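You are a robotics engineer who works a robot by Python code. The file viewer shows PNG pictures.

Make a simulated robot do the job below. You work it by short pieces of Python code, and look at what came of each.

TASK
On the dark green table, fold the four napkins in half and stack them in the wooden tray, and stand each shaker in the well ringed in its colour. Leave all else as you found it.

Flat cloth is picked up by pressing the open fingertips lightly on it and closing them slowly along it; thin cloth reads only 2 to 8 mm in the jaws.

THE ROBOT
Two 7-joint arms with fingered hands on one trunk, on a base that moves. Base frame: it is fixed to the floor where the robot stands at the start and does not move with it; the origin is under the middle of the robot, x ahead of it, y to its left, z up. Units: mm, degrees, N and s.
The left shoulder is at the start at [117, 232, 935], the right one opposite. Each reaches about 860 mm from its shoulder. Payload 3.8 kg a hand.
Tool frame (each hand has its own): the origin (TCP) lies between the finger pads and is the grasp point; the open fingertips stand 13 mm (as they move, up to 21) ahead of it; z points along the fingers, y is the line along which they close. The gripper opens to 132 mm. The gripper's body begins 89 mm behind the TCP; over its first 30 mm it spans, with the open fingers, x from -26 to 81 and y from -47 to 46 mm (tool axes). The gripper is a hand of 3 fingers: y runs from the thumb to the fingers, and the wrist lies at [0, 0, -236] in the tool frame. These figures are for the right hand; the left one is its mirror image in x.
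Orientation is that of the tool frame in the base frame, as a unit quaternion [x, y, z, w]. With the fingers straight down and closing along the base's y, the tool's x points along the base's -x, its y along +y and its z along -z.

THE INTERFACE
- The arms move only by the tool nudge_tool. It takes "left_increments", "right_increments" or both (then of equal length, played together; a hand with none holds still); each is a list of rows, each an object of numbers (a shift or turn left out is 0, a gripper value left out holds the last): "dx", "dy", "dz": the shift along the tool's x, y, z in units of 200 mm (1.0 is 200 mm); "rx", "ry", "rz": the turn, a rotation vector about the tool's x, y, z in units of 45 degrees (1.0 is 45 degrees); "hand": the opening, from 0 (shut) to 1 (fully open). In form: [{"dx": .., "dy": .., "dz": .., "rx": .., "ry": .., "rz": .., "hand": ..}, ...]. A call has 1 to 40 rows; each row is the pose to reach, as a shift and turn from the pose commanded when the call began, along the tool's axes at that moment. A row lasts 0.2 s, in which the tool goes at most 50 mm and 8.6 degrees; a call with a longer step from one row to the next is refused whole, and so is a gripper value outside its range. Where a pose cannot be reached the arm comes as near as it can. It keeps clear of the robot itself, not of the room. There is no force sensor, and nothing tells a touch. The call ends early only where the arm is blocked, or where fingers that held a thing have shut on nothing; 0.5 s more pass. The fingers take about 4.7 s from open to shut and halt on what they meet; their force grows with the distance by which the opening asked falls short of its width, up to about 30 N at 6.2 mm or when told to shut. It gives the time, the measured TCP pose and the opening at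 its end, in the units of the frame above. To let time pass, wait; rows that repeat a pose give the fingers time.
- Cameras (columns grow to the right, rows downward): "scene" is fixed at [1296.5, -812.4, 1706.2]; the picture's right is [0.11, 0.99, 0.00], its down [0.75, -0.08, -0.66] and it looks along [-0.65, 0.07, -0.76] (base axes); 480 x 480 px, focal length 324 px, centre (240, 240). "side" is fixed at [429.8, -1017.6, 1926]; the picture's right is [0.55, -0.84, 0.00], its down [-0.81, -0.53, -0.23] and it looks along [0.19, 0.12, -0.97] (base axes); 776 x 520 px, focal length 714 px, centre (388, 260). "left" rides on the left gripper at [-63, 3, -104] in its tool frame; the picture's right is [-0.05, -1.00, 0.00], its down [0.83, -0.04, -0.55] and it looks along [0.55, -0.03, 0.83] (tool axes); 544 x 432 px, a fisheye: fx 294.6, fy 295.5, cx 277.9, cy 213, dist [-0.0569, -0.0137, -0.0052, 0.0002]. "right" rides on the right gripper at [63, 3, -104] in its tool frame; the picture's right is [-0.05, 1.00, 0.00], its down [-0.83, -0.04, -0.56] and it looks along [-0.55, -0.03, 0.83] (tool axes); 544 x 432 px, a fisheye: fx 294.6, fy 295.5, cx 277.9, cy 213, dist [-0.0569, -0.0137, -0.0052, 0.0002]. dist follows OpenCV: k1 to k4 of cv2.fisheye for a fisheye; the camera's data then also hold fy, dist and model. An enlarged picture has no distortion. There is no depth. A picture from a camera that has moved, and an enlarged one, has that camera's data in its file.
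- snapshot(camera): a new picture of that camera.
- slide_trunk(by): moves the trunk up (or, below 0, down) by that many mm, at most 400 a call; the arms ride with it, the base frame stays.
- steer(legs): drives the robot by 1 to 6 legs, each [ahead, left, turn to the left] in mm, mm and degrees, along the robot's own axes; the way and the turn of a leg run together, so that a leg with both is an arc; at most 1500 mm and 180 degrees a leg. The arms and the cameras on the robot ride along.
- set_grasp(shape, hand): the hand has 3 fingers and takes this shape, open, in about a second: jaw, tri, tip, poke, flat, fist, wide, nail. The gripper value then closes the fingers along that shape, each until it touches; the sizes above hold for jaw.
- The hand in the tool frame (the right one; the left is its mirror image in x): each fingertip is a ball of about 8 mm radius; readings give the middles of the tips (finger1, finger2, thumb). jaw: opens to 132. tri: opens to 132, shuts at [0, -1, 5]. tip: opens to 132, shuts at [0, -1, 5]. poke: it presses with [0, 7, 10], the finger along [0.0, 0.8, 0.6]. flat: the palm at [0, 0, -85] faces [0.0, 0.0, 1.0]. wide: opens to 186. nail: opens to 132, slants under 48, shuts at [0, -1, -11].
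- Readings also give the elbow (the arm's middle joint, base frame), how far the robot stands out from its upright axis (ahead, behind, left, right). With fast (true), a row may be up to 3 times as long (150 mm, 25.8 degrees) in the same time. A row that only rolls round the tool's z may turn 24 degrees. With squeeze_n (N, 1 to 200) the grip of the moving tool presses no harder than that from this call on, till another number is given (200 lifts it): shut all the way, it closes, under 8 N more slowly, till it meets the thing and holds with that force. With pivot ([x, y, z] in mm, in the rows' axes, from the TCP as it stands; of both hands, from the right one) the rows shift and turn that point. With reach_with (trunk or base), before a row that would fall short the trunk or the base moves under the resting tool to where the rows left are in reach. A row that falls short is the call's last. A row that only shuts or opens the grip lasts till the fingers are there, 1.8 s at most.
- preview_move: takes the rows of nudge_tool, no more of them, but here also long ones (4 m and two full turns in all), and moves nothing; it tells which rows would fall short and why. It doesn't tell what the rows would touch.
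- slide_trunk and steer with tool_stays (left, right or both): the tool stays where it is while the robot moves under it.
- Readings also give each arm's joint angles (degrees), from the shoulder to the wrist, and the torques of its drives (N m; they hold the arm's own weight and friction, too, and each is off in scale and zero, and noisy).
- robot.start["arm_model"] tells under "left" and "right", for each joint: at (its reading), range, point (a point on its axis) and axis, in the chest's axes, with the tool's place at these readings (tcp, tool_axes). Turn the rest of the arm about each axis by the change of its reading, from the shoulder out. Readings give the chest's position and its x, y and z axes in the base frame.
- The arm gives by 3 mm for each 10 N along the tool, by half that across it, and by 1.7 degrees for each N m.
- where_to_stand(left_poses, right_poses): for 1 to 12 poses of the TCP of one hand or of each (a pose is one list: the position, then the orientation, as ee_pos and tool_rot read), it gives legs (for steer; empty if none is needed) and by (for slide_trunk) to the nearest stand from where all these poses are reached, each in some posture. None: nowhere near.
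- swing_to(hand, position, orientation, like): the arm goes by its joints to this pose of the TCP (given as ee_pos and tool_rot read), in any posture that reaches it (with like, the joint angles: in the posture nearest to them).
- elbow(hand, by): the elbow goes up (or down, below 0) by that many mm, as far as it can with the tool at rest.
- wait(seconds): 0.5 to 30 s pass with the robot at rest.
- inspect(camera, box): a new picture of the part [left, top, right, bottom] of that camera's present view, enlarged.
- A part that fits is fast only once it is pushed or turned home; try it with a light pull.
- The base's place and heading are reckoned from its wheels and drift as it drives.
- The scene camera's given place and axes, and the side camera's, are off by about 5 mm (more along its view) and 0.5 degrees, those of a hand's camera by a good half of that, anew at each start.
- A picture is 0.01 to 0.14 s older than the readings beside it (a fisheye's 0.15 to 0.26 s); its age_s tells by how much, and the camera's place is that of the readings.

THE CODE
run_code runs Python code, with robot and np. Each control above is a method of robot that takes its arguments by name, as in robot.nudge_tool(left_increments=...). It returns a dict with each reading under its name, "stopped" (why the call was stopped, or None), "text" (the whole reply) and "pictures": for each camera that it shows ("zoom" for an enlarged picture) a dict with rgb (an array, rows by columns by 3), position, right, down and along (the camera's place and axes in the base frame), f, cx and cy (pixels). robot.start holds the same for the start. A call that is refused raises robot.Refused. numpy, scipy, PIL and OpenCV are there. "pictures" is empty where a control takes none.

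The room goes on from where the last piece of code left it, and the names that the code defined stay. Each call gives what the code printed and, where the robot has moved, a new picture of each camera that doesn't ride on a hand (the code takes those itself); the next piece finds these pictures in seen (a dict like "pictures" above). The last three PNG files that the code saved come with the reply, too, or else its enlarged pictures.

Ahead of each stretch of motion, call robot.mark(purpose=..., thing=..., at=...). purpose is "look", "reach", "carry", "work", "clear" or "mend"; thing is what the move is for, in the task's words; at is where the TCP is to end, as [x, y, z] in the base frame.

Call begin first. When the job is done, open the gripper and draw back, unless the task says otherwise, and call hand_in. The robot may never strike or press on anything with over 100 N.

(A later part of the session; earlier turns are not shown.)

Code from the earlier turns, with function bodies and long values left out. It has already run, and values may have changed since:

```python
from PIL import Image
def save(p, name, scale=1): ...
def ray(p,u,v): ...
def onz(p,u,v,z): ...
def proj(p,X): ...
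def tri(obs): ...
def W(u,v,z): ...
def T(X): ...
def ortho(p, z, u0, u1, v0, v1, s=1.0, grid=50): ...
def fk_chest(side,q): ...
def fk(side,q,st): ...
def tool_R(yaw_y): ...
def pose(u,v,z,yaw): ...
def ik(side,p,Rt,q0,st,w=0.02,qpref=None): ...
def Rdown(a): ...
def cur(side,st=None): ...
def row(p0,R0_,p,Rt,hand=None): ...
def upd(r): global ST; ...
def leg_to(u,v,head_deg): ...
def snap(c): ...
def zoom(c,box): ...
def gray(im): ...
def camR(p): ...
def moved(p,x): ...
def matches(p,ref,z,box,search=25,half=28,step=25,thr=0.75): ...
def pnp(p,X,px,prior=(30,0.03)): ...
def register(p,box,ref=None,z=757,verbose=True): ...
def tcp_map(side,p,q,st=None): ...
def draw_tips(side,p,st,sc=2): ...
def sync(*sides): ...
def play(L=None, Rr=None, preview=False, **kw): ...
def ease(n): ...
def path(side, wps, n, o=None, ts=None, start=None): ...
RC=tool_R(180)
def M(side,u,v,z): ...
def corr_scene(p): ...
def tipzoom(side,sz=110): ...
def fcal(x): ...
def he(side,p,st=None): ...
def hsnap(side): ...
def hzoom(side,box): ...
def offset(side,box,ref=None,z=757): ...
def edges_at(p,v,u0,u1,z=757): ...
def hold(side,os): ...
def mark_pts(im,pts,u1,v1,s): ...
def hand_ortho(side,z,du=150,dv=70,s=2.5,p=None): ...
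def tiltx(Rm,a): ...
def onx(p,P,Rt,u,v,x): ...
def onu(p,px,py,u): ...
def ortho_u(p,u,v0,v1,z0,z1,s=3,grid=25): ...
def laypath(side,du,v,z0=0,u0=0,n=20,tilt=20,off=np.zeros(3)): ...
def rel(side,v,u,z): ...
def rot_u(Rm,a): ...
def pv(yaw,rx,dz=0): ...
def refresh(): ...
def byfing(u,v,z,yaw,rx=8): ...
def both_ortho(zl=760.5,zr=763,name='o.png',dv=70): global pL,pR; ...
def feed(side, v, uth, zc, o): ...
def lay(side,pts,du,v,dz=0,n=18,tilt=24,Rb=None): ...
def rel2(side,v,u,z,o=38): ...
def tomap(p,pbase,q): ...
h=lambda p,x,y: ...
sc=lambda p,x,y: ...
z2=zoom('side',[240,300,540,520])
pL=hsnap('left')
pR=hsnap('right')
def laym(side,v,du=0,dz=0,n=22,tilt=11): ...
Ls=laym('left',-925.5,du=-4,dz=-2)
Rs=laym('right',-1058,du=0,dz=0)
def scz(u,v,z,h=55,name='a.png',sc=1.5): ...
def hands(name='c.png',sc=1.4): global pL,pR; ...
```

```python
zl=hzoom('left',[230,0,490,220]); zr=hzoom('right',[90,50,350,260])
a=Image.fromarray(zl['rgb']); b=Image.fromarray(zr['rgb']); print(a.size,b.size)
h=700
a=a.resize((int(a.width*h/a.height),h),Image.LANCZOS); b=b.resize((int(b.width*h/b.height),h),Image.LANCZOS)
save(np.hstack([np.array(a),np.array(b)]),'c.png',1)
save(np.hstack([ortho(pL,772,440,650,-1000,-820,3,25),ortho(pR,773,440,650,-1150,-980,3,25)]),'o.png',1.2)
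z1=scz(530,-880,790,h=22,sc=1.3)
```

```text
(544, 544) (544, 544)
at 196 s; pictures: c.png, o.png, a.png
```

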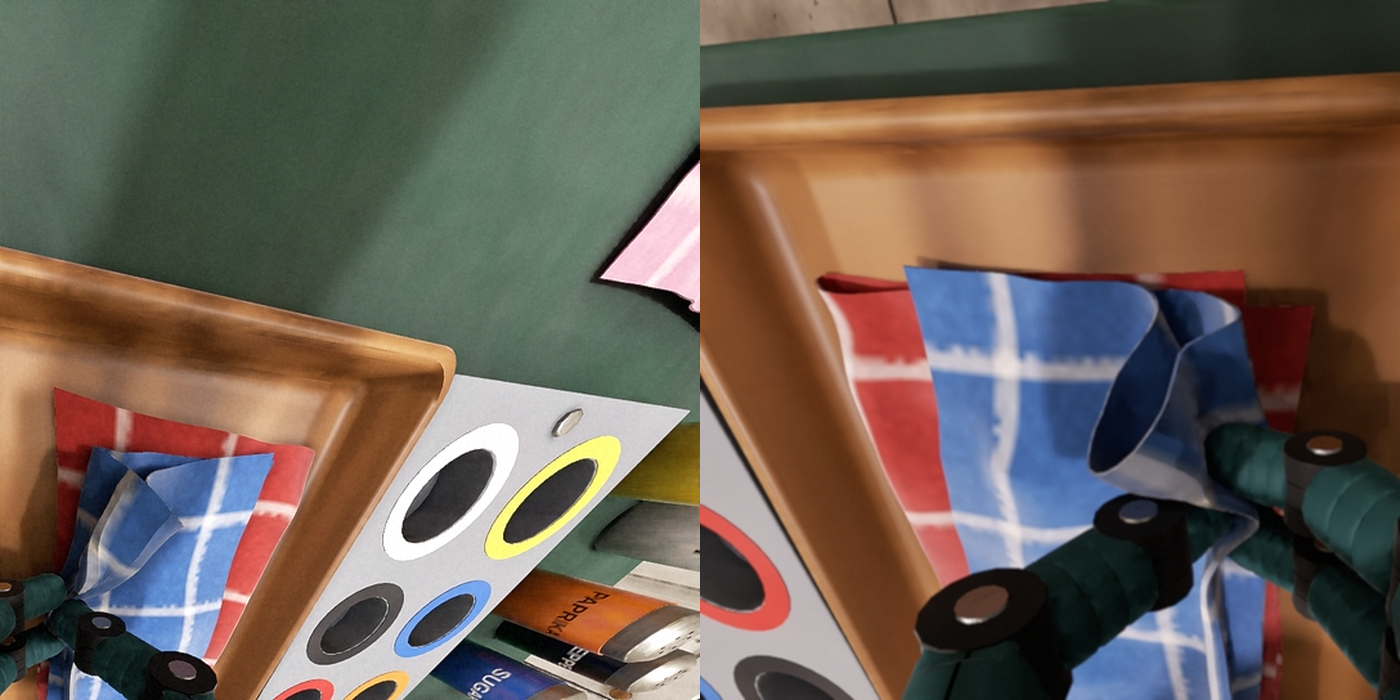

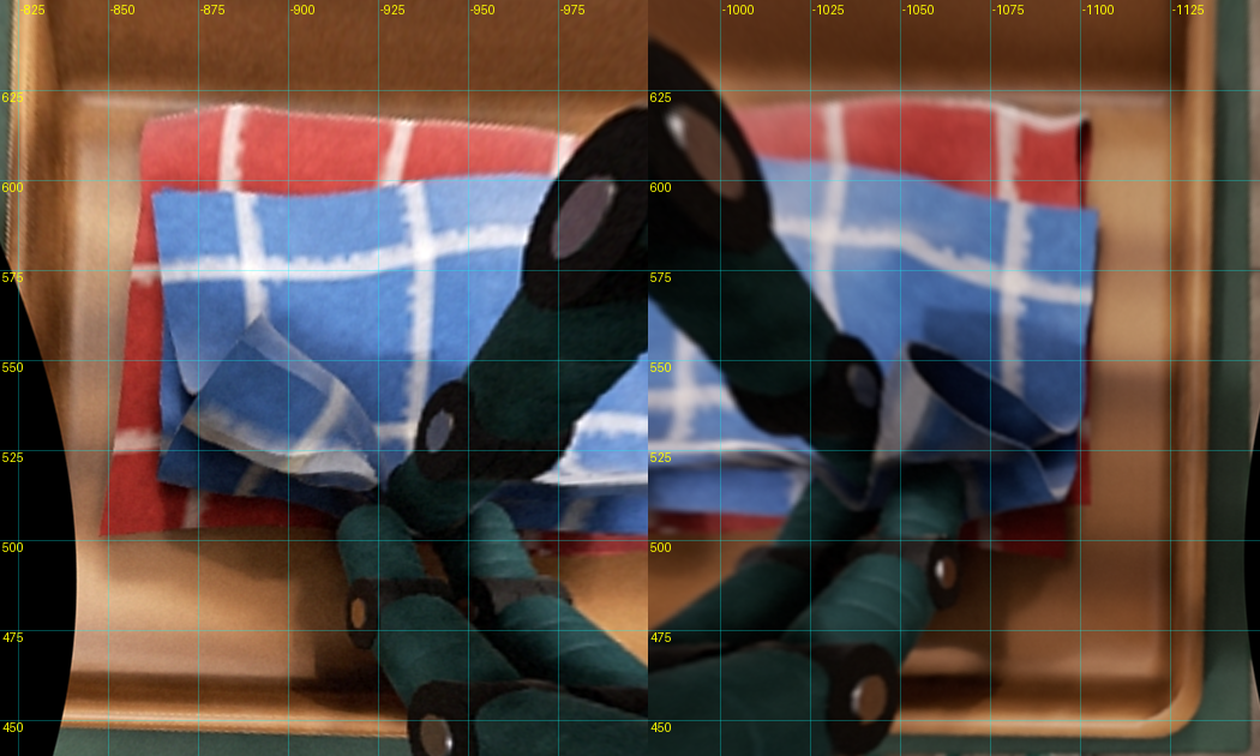

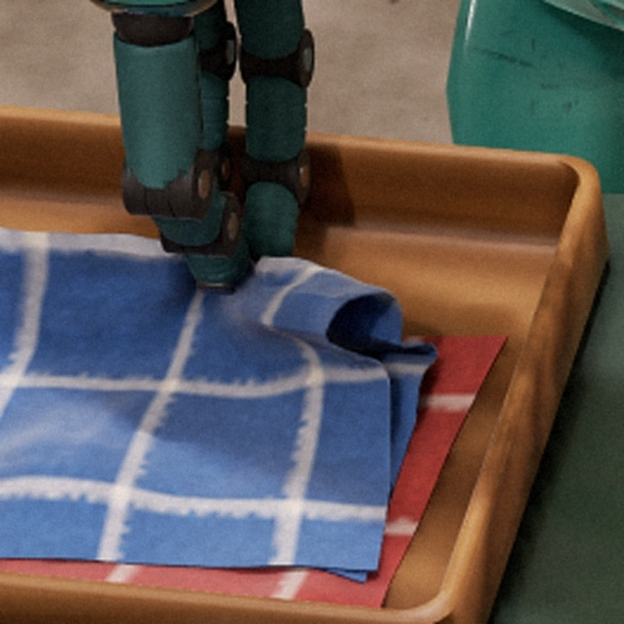

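```python
def bythumb(u,v,z,tilt,o,Rb=None):
    Rm=tiltx(RC if Rb is None else Rb,tilt)
    return (W(u,v,z)-Rm@np.array([0,-(o/2+8),4.5]),Rm,o)
robot.mark(purpose='carry',thing='blue napkin',at=[float(x) for x in W(489,-992,796)])
Ls=path('left',[(W(486,-925,794),tiltx(RC,6))],6); Rs=path('right',[(W(489,-1058.5,796),tiltx(RC,6))],6)
r=play(Ls,Rs)
z1=scz(530,-985,790,h=42); hands()
```

```text
left at [ 500.8 -926.4  796.6] err [14.8 -1.4  2.6] 4.9 deg grip 0.0 tips [[-11.9, 5.4, 7.2], [12.6, 3.8, 5.2], [-0.3, -4.9, 5.2]] q [150.6, 30.8, -82.0, 112.0, -77.8, 84.3, 113.3]
right at [  508.1 -1058.    800. ] err [19.1  0.5  4. ] 5.0 deg grip 0.0 tips [[12.0, 2.3, 4.6], [-12.0, 5.3, 7.2], [-0.2, -7.4, 5.3]] q [89.4, 75.6, -15.2, 143.9, 102.9, -115.2, -93.6]
time: 196.2
left_ee_pos: [280.9, -1014.9, 796.6]
left_tool_rot: [-0.62, 0.779, -0.075, 0.058]
left_grip_width: 0.0
left_shape: jaw
left_fingertips: [[-11.9, 5.4, 7.2], [12.6, 3.8, 5.2], [-0.3, -4.9, 5.2]]
left_joint angles: [150.6, 30.8, -82.0, 112.0, -77.8, 84.3, 113.3]
left_joint torques: [14.48, 5.68, 5.74, -0.78, 0.04, 0.67, 0.41]
left_elbow: [383.9, -747.0, 1067.9]
right_ee_pos: [258.6, -1144.8, 800.0]
right_tool_rot: [-0.622, 0.777, -0.075, 0.059]
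right_grip_width: 0.0
right_shape: jaw
right_fingertips: [[12.0, 2.3, 4.6], [-12.0, 5.3, 7.2], [-0.2, -7.4, 5.3]]
right_joint angles: [89.4, 75.6, -15.2, 143.9, 102.9, -115.2, -93.6]
right_joint torques: [9.68, 6.25, 3.84, -2.41, -0.18, -0.39, 0.05]
right_elbow: [138.1, -1388.0, 894.0]
right hand out of reach, approached as far as the arm can: row 1 (row 1: joint 4, 6 at its end (1 is at the shoulder); short by 4.0 mm and 0.0 degrees)
left joints allow a turn about the tool's z of: [280.0, -60.0]
right joints allow a turn about the tool's z of: [260.0, -70.0]
trunk travel left (down, up): [-218.0, 263.0]
robot x, y, heading: [-56.6, -841.3, -13.5]
stands out: [480.0, 300.0, 290.0, 560.0]
chest position: [9.6, -856.5, 924.5]
chest axes: [[0.7756, -0.1842, -0.6037], [0.2311, 0.9729, 0.0], [0.5874, -0.1395, 0.7972]]
at 196 s; pictures: scene, side, a.png, c.png
```

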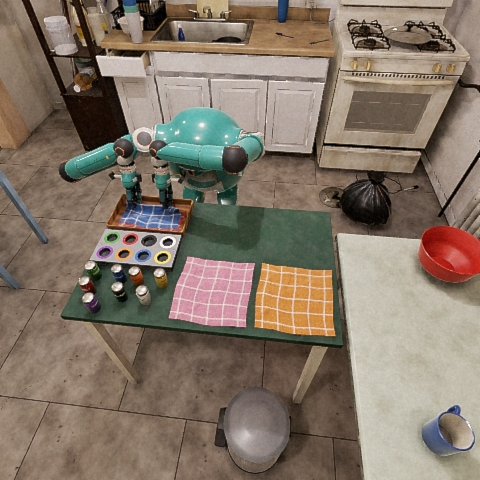

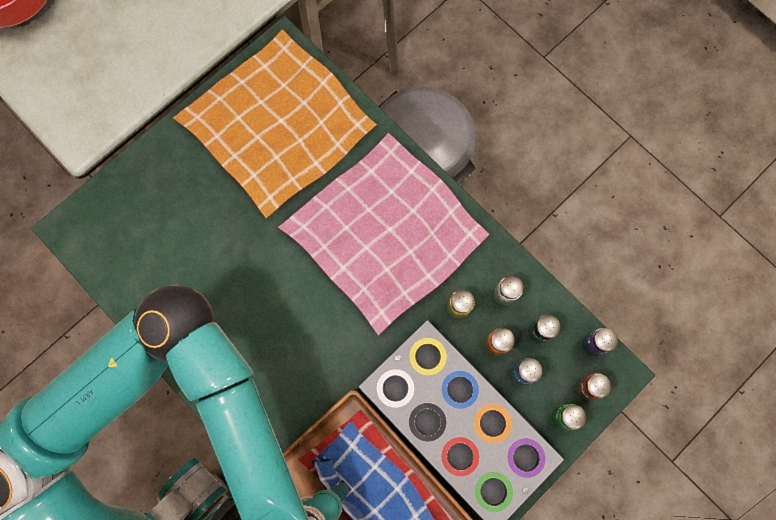

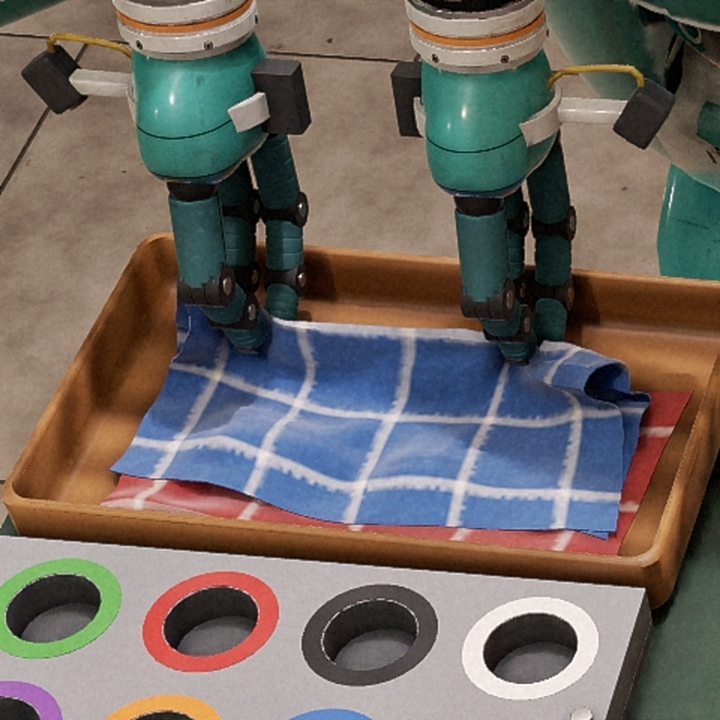

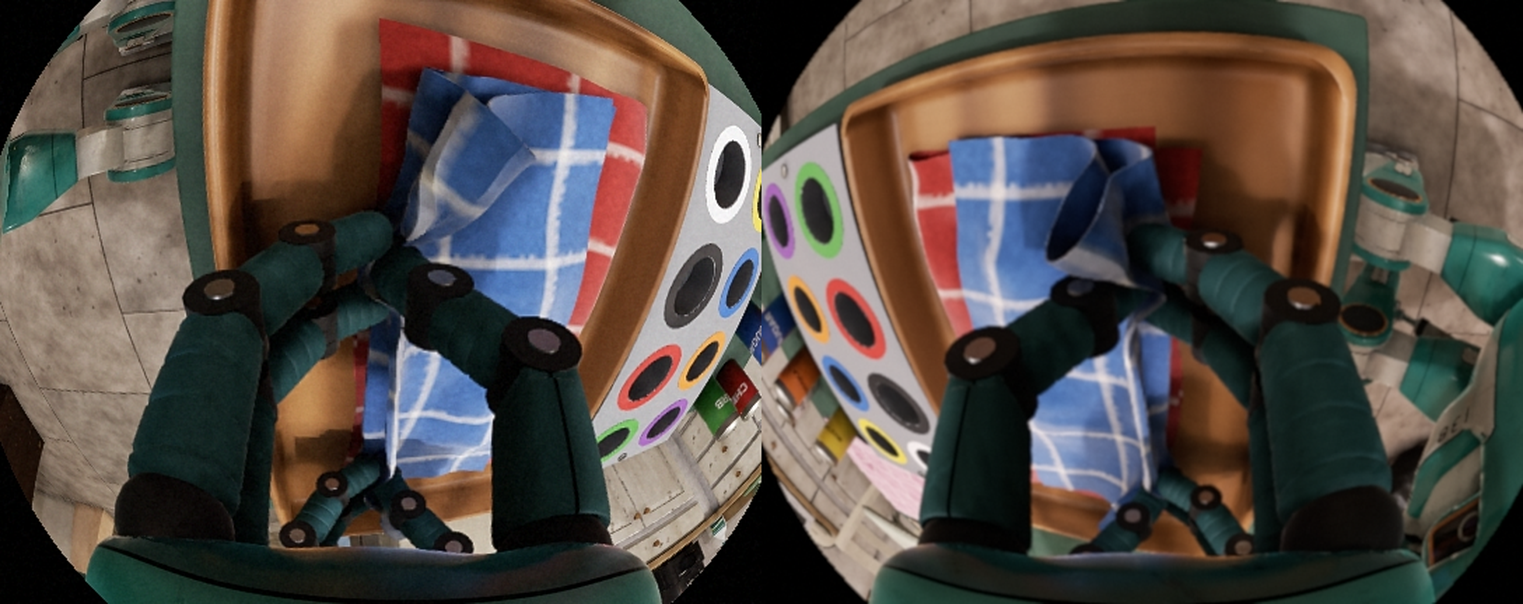

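```python
sync()
for t in (3,0,-4,-10):
    Ls=path('left',[(W(486,-925,794),tiltx(RC,t))],6); Rs=path('right',[(W(489,-1058.5,796),tiltx(RC,t))],6)
    print(t,play(Ls,Rs,preview=True)[:400])
print(robot.start['arm_model']['right'])
```

```text
3 every row is in reach
left fingertips at the last pose, as now bent (base frame): [[265.0, -997.0, 787.0], [260.0, -1021.0, 789.0], [271.0, -1011.0, 789.0]]
right fingertips at the last pose, as now bent (base frame): [[235.0, -1153.0, 791.0], [238.0, -1129.0, 789.0], [247.0, -1143.0, 792.0]]
0 every row is in reach
left fingertips at the last pose, as now bent (base frame): [[264.0, -997.0, 787.0], [260.0, -1021.0, 789.0], [271.0, -1011.0, 789.0]]
right fingertips at the last pose, as now bent (base frame): [[235.0, -1153.0, 791.0], [238.0, -1129.0, 789.0], [247.0, -1143.0, 791.0]]
-4 every row is in reach
left fingertips at the last pose, as now bent (base frame): [[264.0, -997.0, 787.0], [259.0, -1021.0, 789.0], [271.0, -1011.0, 788.0]]
right fingertips at the last pose, as now bent (base frame): [[235.0, -1153.0, 791.0], [237.0, -1129.0, 790.0], [246.0, -1143.0, 791.0]]
-10 every row is in reach
left fingertips at the last pose, as now bent (base frame): [[263.0, -997.0, 788.0], [259.0, -1021.0, 790.0], [270.0, -1011.0, 788.0]]
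right fingertips at the last pose, as now bent (base frame): [[234.0, -1153.0, 792.0], [237.0, -1128.0, 790.0], [246.0, -1143.0, 790.0]]
{'at': [-57.32, 96.37, 126.48, 118.99, 120.35, -109.78, -51.47], 'range': [[-66.0, 170.0], [-23.0, 147.0], [-147.0, 147.0], [2.0, 144.0], [-164.0, 164.0], [-115.0, 115.0], [-172.0, 172.0]], 'point': [[20.0, -173.9, 0.0], [2.8, -240.1, 9.0], [-12.4, -333.8, 27.7], [-37.9, -548.5, 98.8], [-1.2, -516.2, 185.7], [75.1, -398.3, 331.4], [108.7, -398.1, 287.9]], 'axis': [[0.0, -0.9553, 0.2955], [-0.54, 0.2487, 0.8041], [-0.158, -0.9683, 0.1934], [-0.9257, 0.2134, 0.3122], [0.3771, 0.5827, 0.7199], [0.4922, -0.7845, 0.3772], [0.6106, 0.0024, -0.7919]], 'slides': [False, False, False, False, False, False, False], 'tcp': [219.5, -397.7, 144.2], 'tool_axes': [[-0.7919, 0.0035, -0.6106], [0.0013, 1.0, 0.004], [0.6106, 0.0024, -0.7919]]}
at 196 s; pictures: scene, side
```

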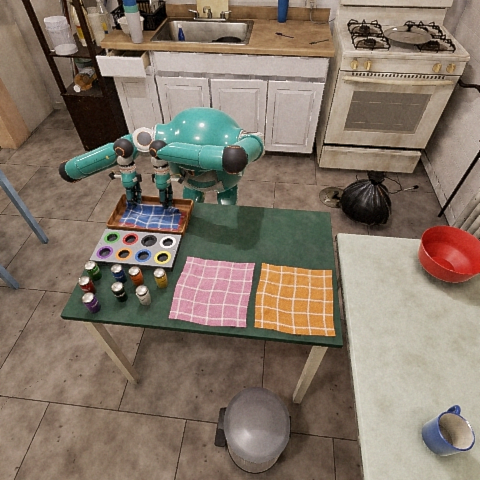

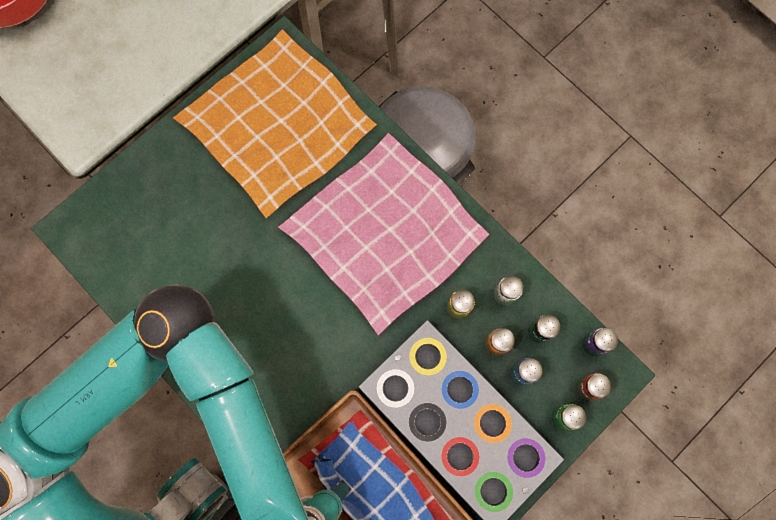

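```python
Ls=path('left',[(W(486,-925,795),tiltx(RC,0))],6); Rs=path('right',[(W(488,-1058.5,797),tiltx(RC,0))],6)
r=play(Ls,Rs)
z1=scz(530,-985,790,h=42); hands()
```

```text
left at [ 485.2 -925.2  795.3] err [-0.8 -0.2  0.3] 0.6 deg grip 0.0 tips [[-11.9, 5.4, 7.2], [12.6, 3.8, 5.2], [-0.3, -4.9, 5.2]] q [146.5, 31.5, -79.4, 107.7, -69.6, 84.9, 107.3]
right at [  487.7 -1057.9   797.5] err [-0.3  0.6  0.5] 0.4 deg grip 0.0 tips [[12.0, 2.3, 4.6], [-12.0, 5.3, 7.2], [-0.2, -7.4, 5.3]] q [96.0, 82.3, -26.7, 139.6, 112.4, -108.3, -95.6]
at 198 s; pictures: scene, side, a.png, c.png
```

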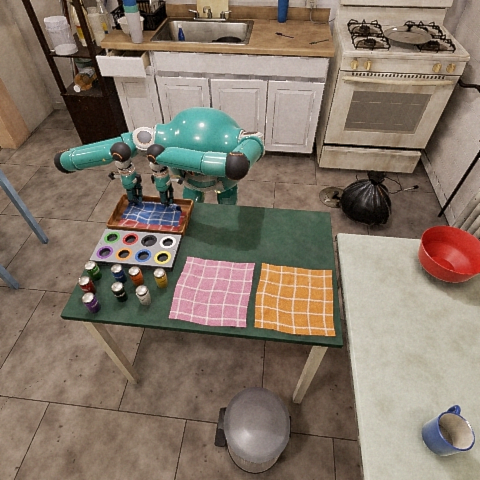

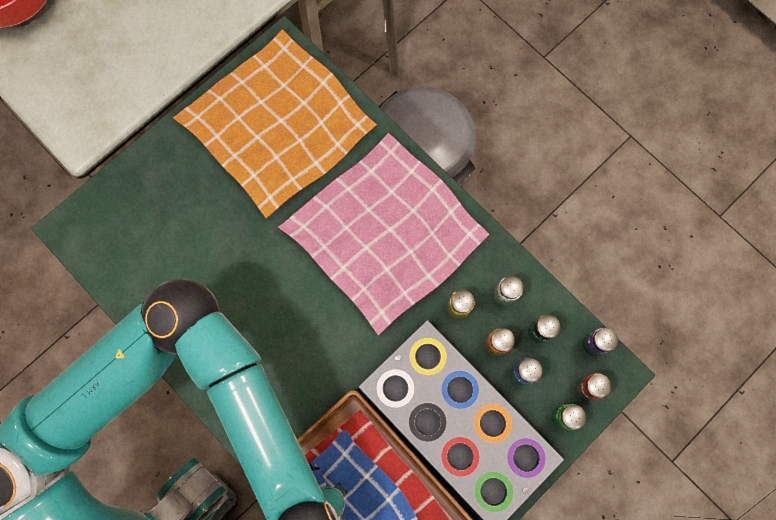

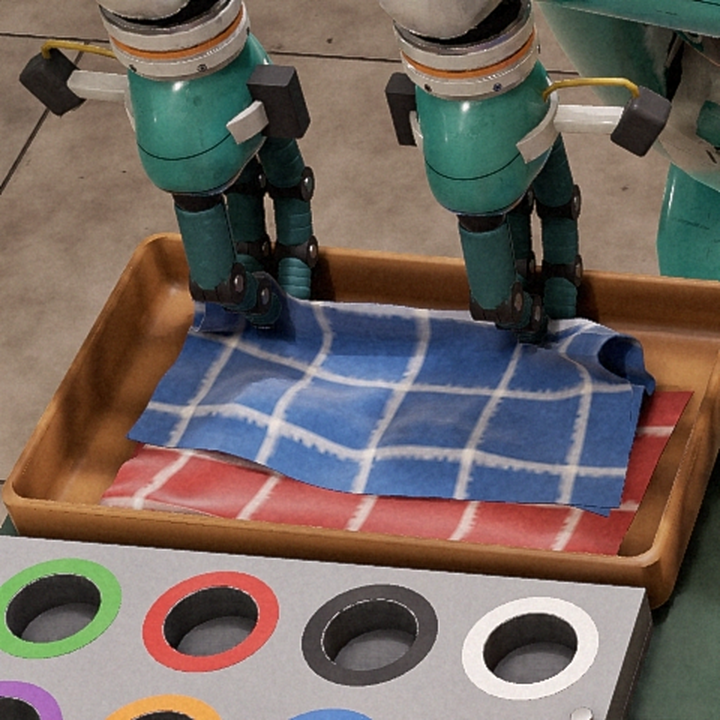

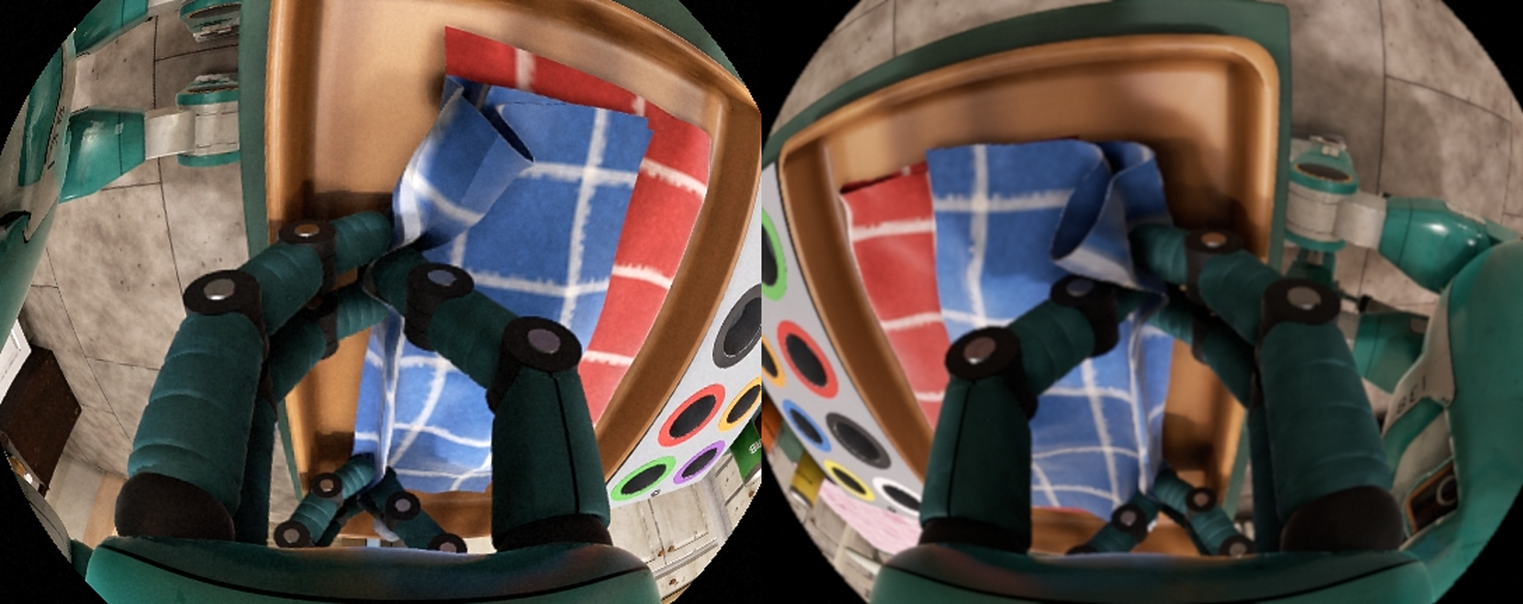

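```python
robot.mark(purpose='carry',thing='blue napkin',at=[float(x) for x in W(514,-990,795)])
Ls=path('left',[(W(512,-922,793),tiltx(RC,9))],8); Rs=path('right',[(W(517,-1055.5,795),tiltx(RC,9))],8)
t=play(Ls,Rs,preview=True); print(t[:200])
if t.startswith('every'):
    r=play(Ls,Rs)
    z1=scz(530,-985,790,h=42); hands()
```

```text
every row is in reach
left fingertips at the last pose, as now bent (base frame): [[291.0, -1000.0, 785.0], [287.0, -1024.0, 787.0], [298.0, -1014.0, 788.0]]
right fingertips at the last pose, as now 
left at [ 511.5 -922.1  792.7] err [-0.5 -0.1 -0.3] 0.5 deg grip 0.0 tips [[-11.9, 5.4, 7.2], [12.6, 3.8, 5.2], [-0.3, -4.9, 5.2]] q [148.5, 32.0, -82.1, 110.3, -77.1, 84.3, 110.1]
right at [  516.6 -1054.8   795.4] err [-0.4  0.7  0.4] 0.4 deg grip 0.0 tips [[12.0, 2.3, 4.6], [-12.0, 5.3, 7.2], [-0.2, -7.4, 5.3]] q [97.8, 84.5, -30.2, 141.5, 103.5, -103.8, -97.7]
at 200 s; pictures: scene, side, a.png, c.png
```

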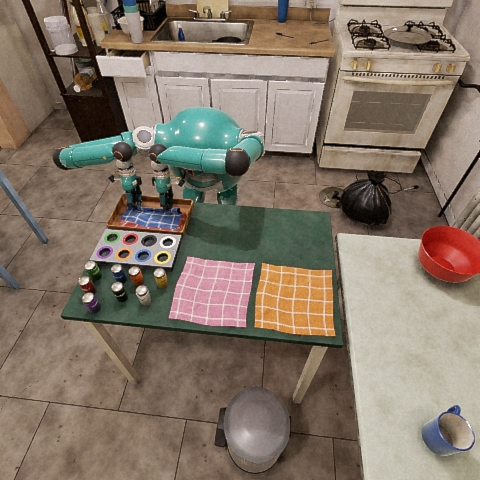

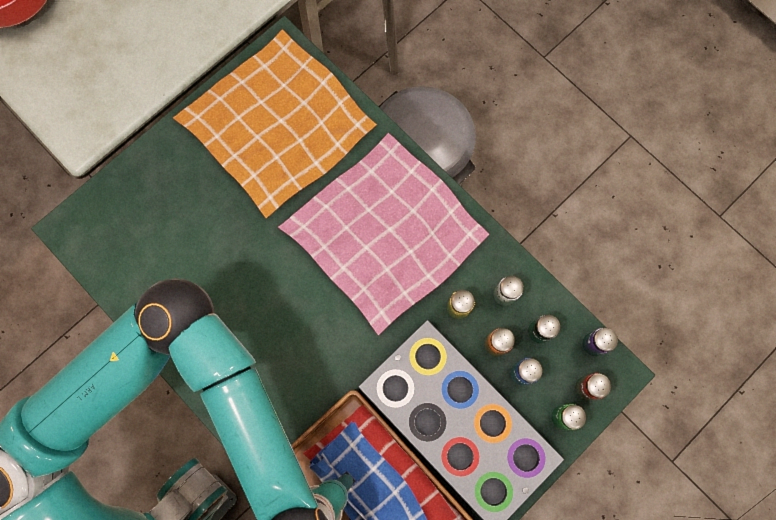

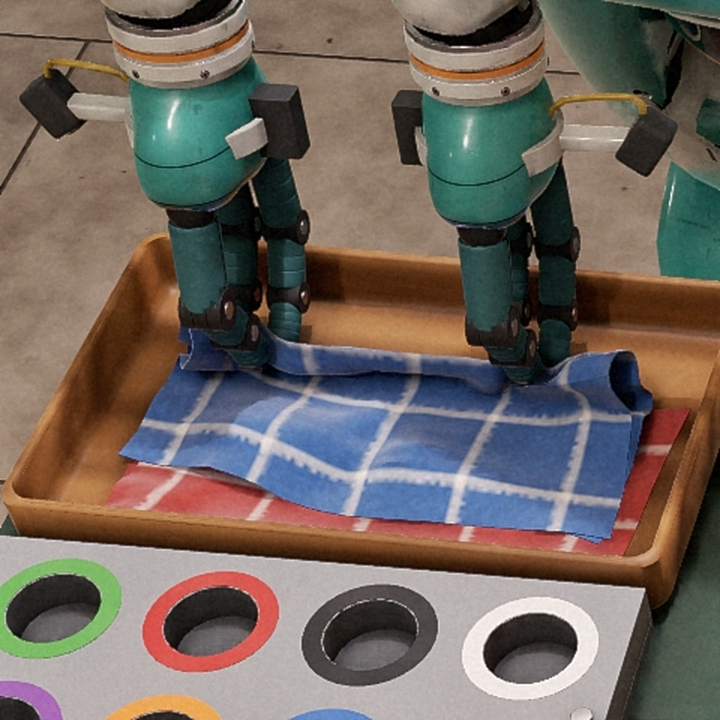

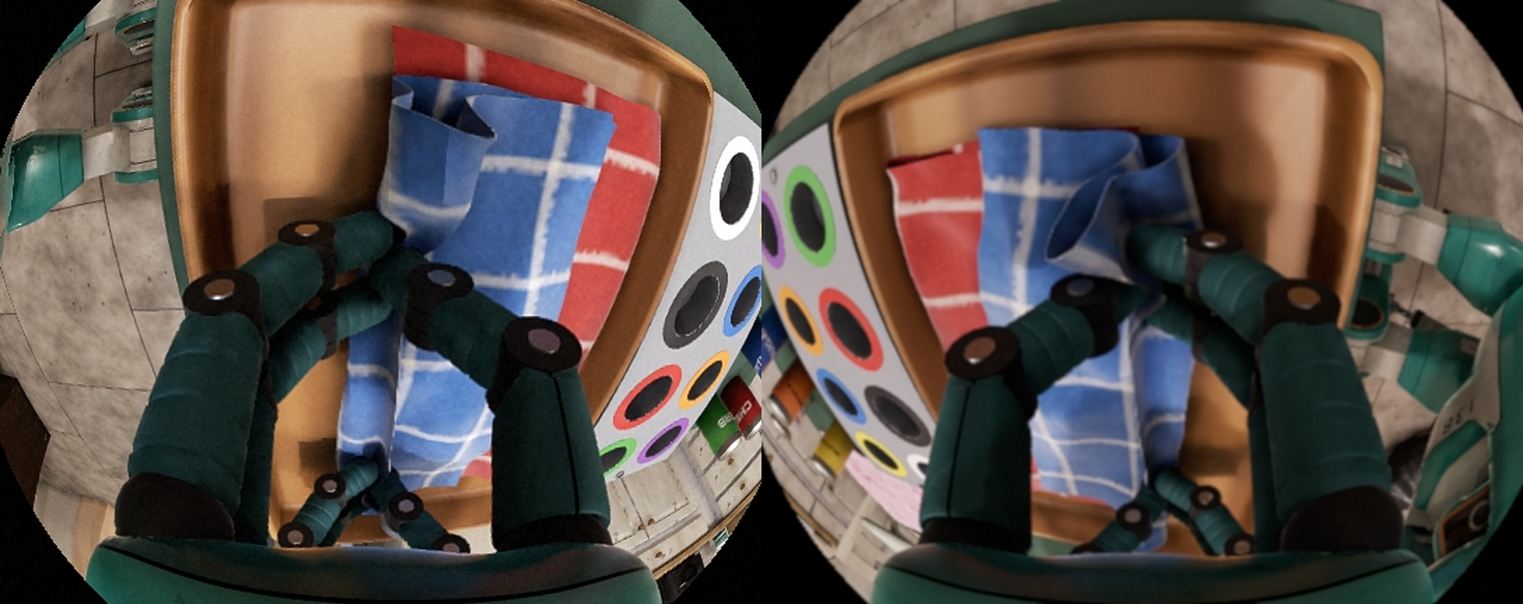

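```python
robot.mark(purpose='mend',thing='blue napkin',at=[float(x) for x in W(470,-988,903)])
Ls=path('left',[(W(514,-922,850),tiltx(RC,3)),(W(500,-921,900),tiltx(RC,0)),(W(467,-920,903),tiltx(RC,-3))],14); Rs=path('right',[(W(518,-1055.5,852),tiltx(RC,3)),(W(503,-1055.5,902),tiltx(RC,0)),(W(470,-1055,905),tiltx(RC,-3))],14)
t=play(Ls,Rs,preview=True); print(t[:400])
if t.startswith('every'):
    r=play(Ls,Rs)
    z1=scz(490,-985,830,h=46); hands()
```

```text
every row is in reach
left fingertips at the last pose, as now bent (base frame): [[247.0, -988.0, 896.0], [243.0, -1012.0, 898.0], [254.0, -1002.0, 898.0]]
right fingertips at the last pose, as now bent (base frame): [[217.0, -1145.0, 900.0], [220.0, -1121.0, 899.0], [229.0, -1135.0, 900.0]]
left at [ 467.5 -920.7  902.4] err [ 0.5 -0.7 -0.6] 0.3 deg grip 0.0 tips [[-11.9, 5.4, 7.2], [12.6, 3.8, 5.2], [-0.3, -4.9, 5.2]] q [154.9, 33.8, -71.8, 100.4, -56.3, 93.9, 104.2]
right at [  470.3 -1054.2   905.3] err [0.3 0.8 0.3] 0.1 deg grip 0.0 tips [[12.5, 1.8, 4.3], [-12.0, 5.3, 7.2], [-0.2, -7.4, 5.3]] q [130.4, 87.8, -46.5, 129.8, 131.7, -110.2, -96.9]
at 204 s; pictures: scene, side, a.png, c.png
```

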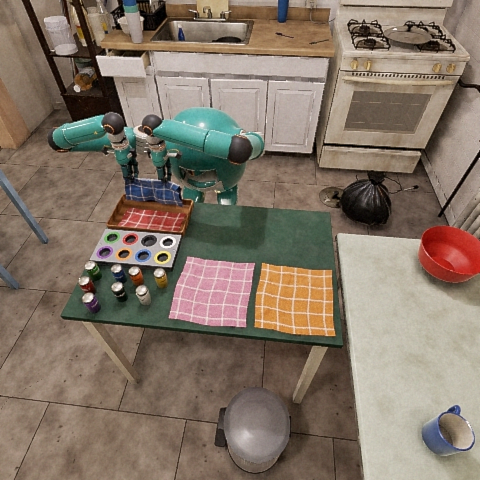

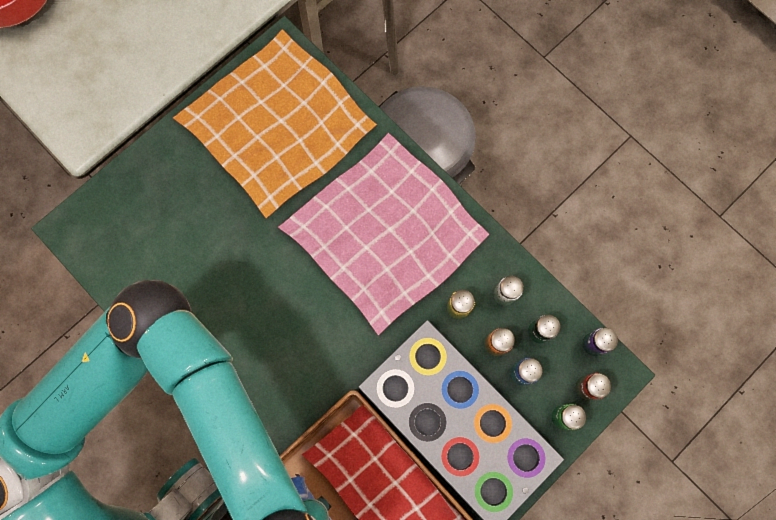

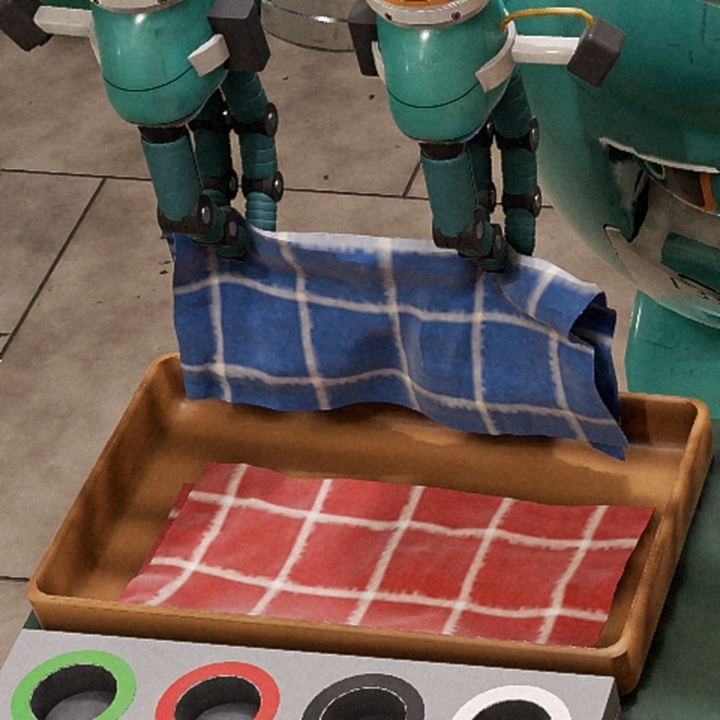

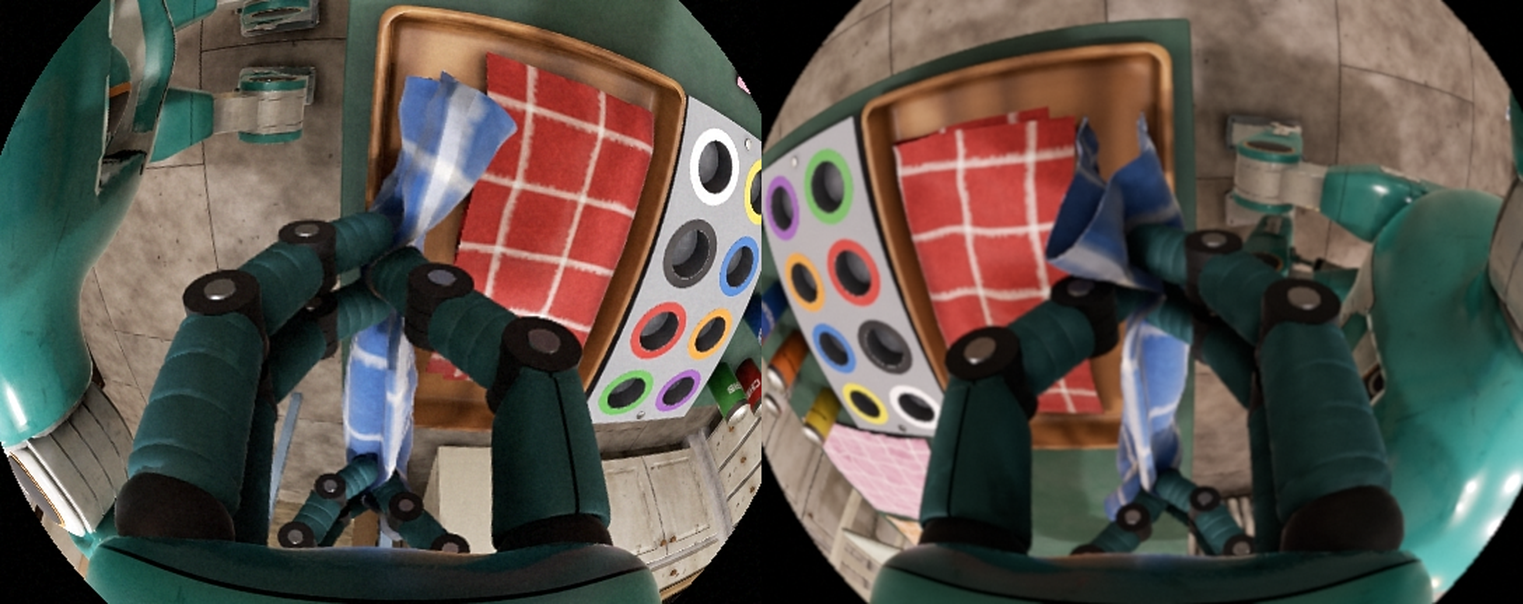

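```python
def layp(side,v,du=0,dz=0,n=20,tilt=20):
    pts=[(476,886,0.2),(489,868,0.3),(508,850,0.45),(533,830,0.65),(559,812,0.85),(582,799,1)]
    return path(side,[(W(u+du,v,z+dz),tiltx(RC,-tilt*t)) for u,z,t in pts],n)
Ls=layp('left',-919,du=-1,dz=-2); Rs=layp('right',-1056,du=0,dz=0)
t=play(Ls,Rs,preview=True); print(t[:400])
if t.startswith('every'):
    robot.mark(purpose='carry',thing='blue napkin',at=[float(x) for x in W(582,-988,798)])
    r=play(Ls,Rs)
    z1=scz(560,-985,800,h=46); hands()
    save(np.hstack([ortho(pL,772,440,650,-1000,-820,3,25),ortho(pR,773,440,650,-1150,-980,3,25)]),'o.png',1.2)
```

```text
every row is in reach
left fingertips at the last pose, as now bent (base frame): [[356.0, -1012.0, 792.0], [352.0, -1036.0, 793.0], [363.0, -1026.0, 790.0]]
right fingertips at the last pose, as now bent (base frame): [[325.0, -1171.0, 796.0], [327.0, -1147.0, 794.0], [336.0, -1161.0, 792.0]]
left at [ 579.9 -920.5  796.3] err [-1.1 -1.5 -0.7] 0.4 deg grip 0.0 tips [[-11.9, 5.4, 7.2], [12.6, 3.8, 5.2], [-0.3, -4.9, 5.2]] q [137.9, 29.2, -78.5, 74.9, -58.6, 97.3, 78.4]
right at [  581.8 -1053.9   799.2] err [-0.2  2.1  0.2] 0.6 deg grip 0.0 tips [[12.5, 1.8, 4.3], [-12.0, 5.3, 7.2], [-0.2, -7.4, 5.3]] q [122.1, 76.4, -67.7, 104.4, 118.6, -107.2, -118.9]
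at 209 s; pictures: scene, side, a.png, c.png, o.png
```

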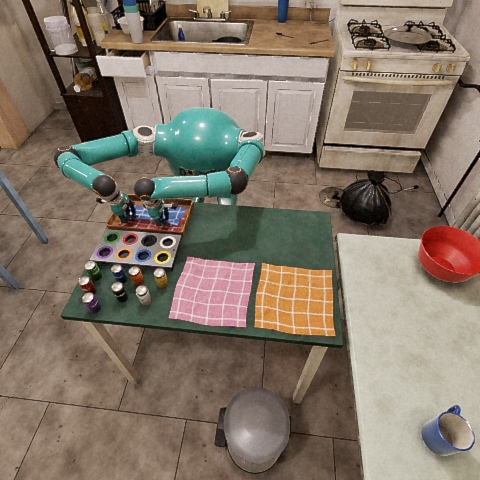

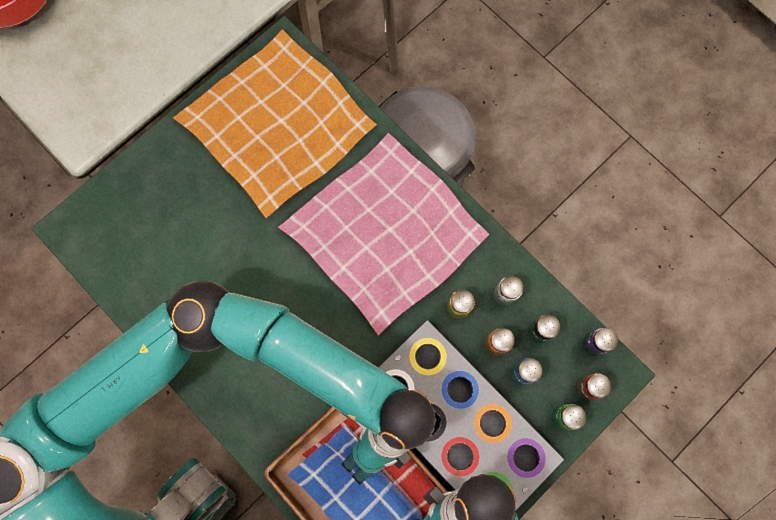

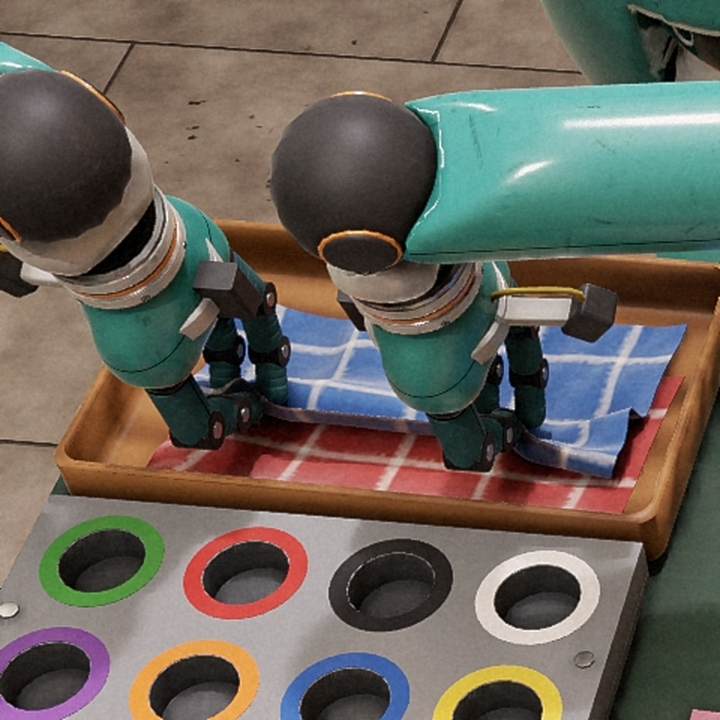

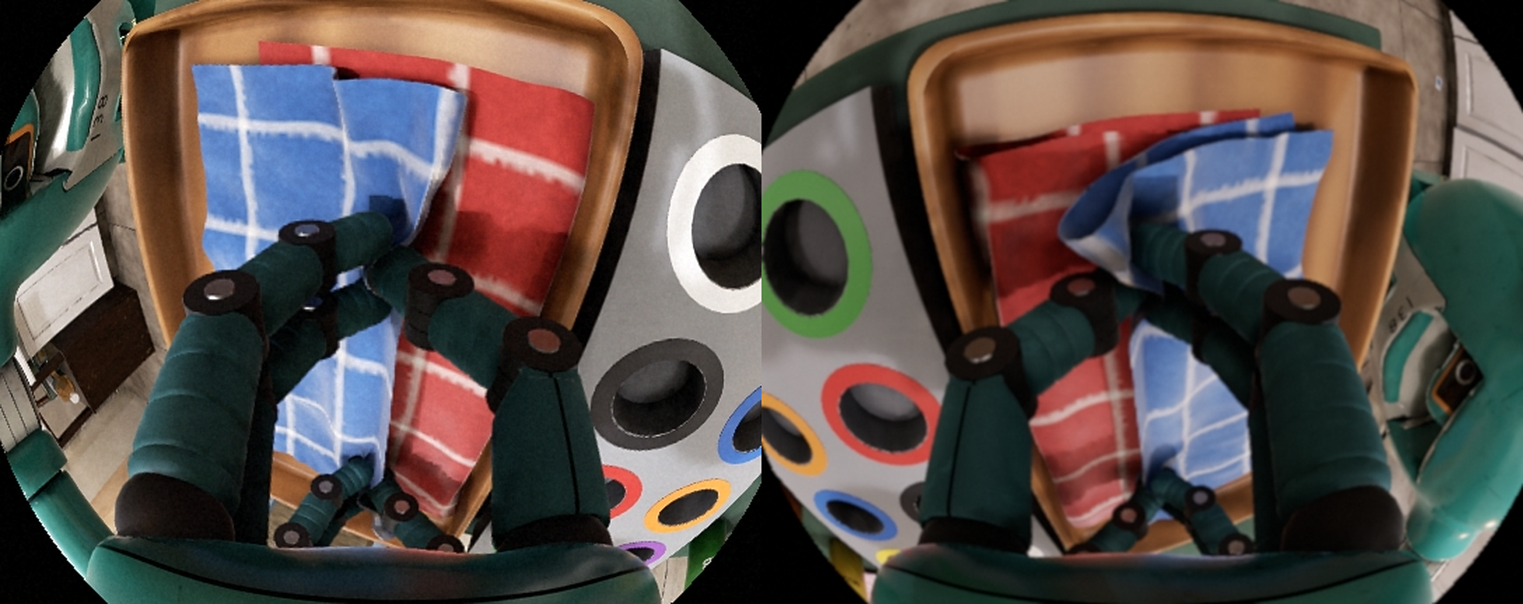

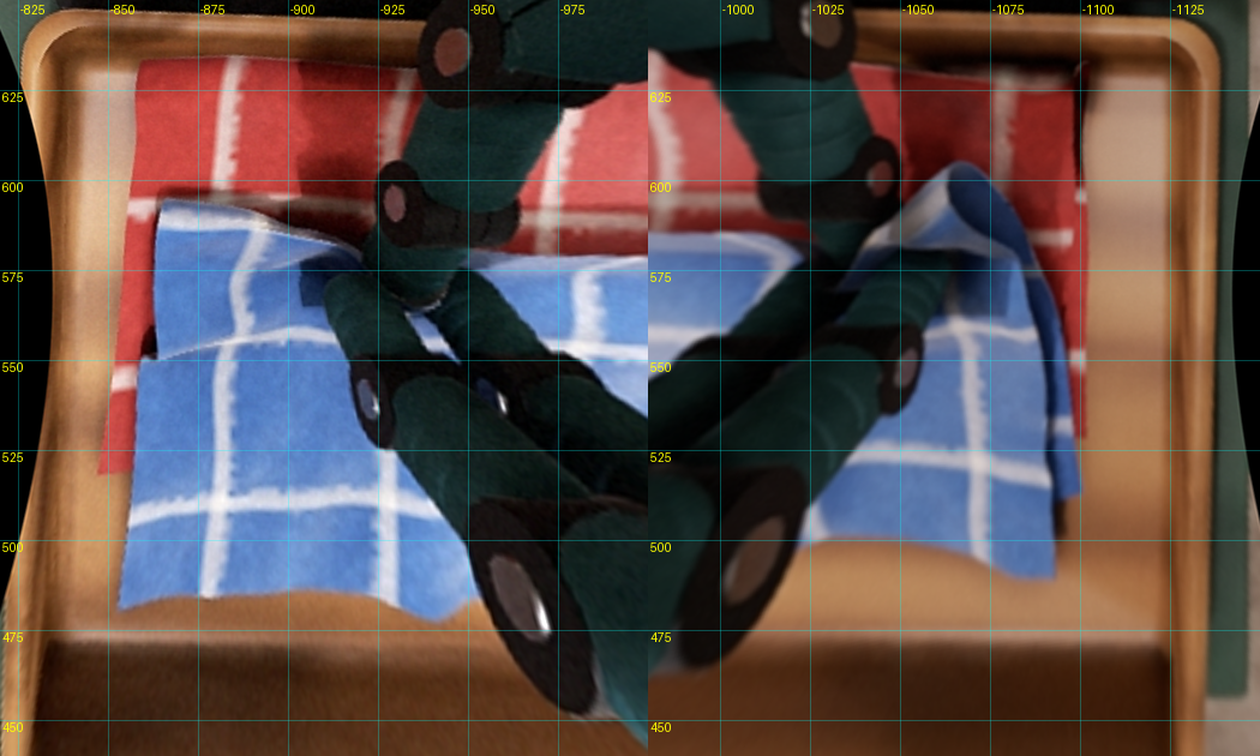

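```python
def rel3(side,v,u,z,du1=10):
    R12=tiltx(RC,-13)
    s=path(side,[(W(u,v,z),tiltx(RC,-17))],3)
    s+=[(W(u,v,z),tiltx(RC,-15),34),(W(u,v,z+0.5),R12,34),(W(u,v,z+1),R12,34),(W(u,v,z+1),R12,34),(W(u,v,z+1),R12,34),(W(u,v,z+1),R12,34)]
    s+=path(side,[(W(u+du1,v,z+13),R12),(W(u+du1+18,v,z+45),tiltx(RC,-8)),(W(u+du1+22,v,z+95),RC)],10,o=42,start=(s[-1][0],R12))
    return s
Ls=rel3('left',-919,589,797,9); Rs=rel3('right',-1055,585,799,12)
t=play(Ls,Rs,preview=True); print(t[:400])
if t.startswith('every'):
    robot.mark(purpose='clear',thing='blue napkin',at=[float(x) for x in W(620,-988,893)])
    r=play(Ls,Rs)
    z1=scz(560,-985,800,h=46); hands()
    save(np.hstack([ortho(pL,768,440,650,-1000,-820,3,25),ortho(pR,769,440,650,-1150,-980,3,25)]),'o.png',1.2)
```

```text
every row is in reach
left fingertips at the last pose, as now bent (base frame): [[397.0, -1022.0, 884.0], [392.0, -1045.0, 886.0], [404.0, -1035.0, 886.0]]
right fingertips at the last pose, as now bent (base frame): [[363.0, -1179.0, 890.0], [365.0, -1155.0, 887.0], [374.0, -1169.0, 889.0]]
left at [ 620.1 -918.7  891.6] err [ 0.1  0.3 -0.4] 0.4 deg grip 41.3 tips [[-11.7, 29.0, 5.0], [12.5, 28.4, 6.2], [0.0, -29.7, 4.6]] q [150.5, 31.5, -77.6, 75.6, -66.9, 99.4, 79.4]
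right at [  618.7 -1055.8   893.3] err [-0.3 -0.8 -0.7] 0.4 deg grip 43.3 tips [[12.2, 28.7, 5.6], [-12.2, 29.5, 5.2], [0.2, -30.7, 3.7]] q [136.2, 79.5, -66.4, 105.5, 112.7, -107.7, -118.6]
at 213 s; pictures: scene, side, a.png, c.png, o.png
```

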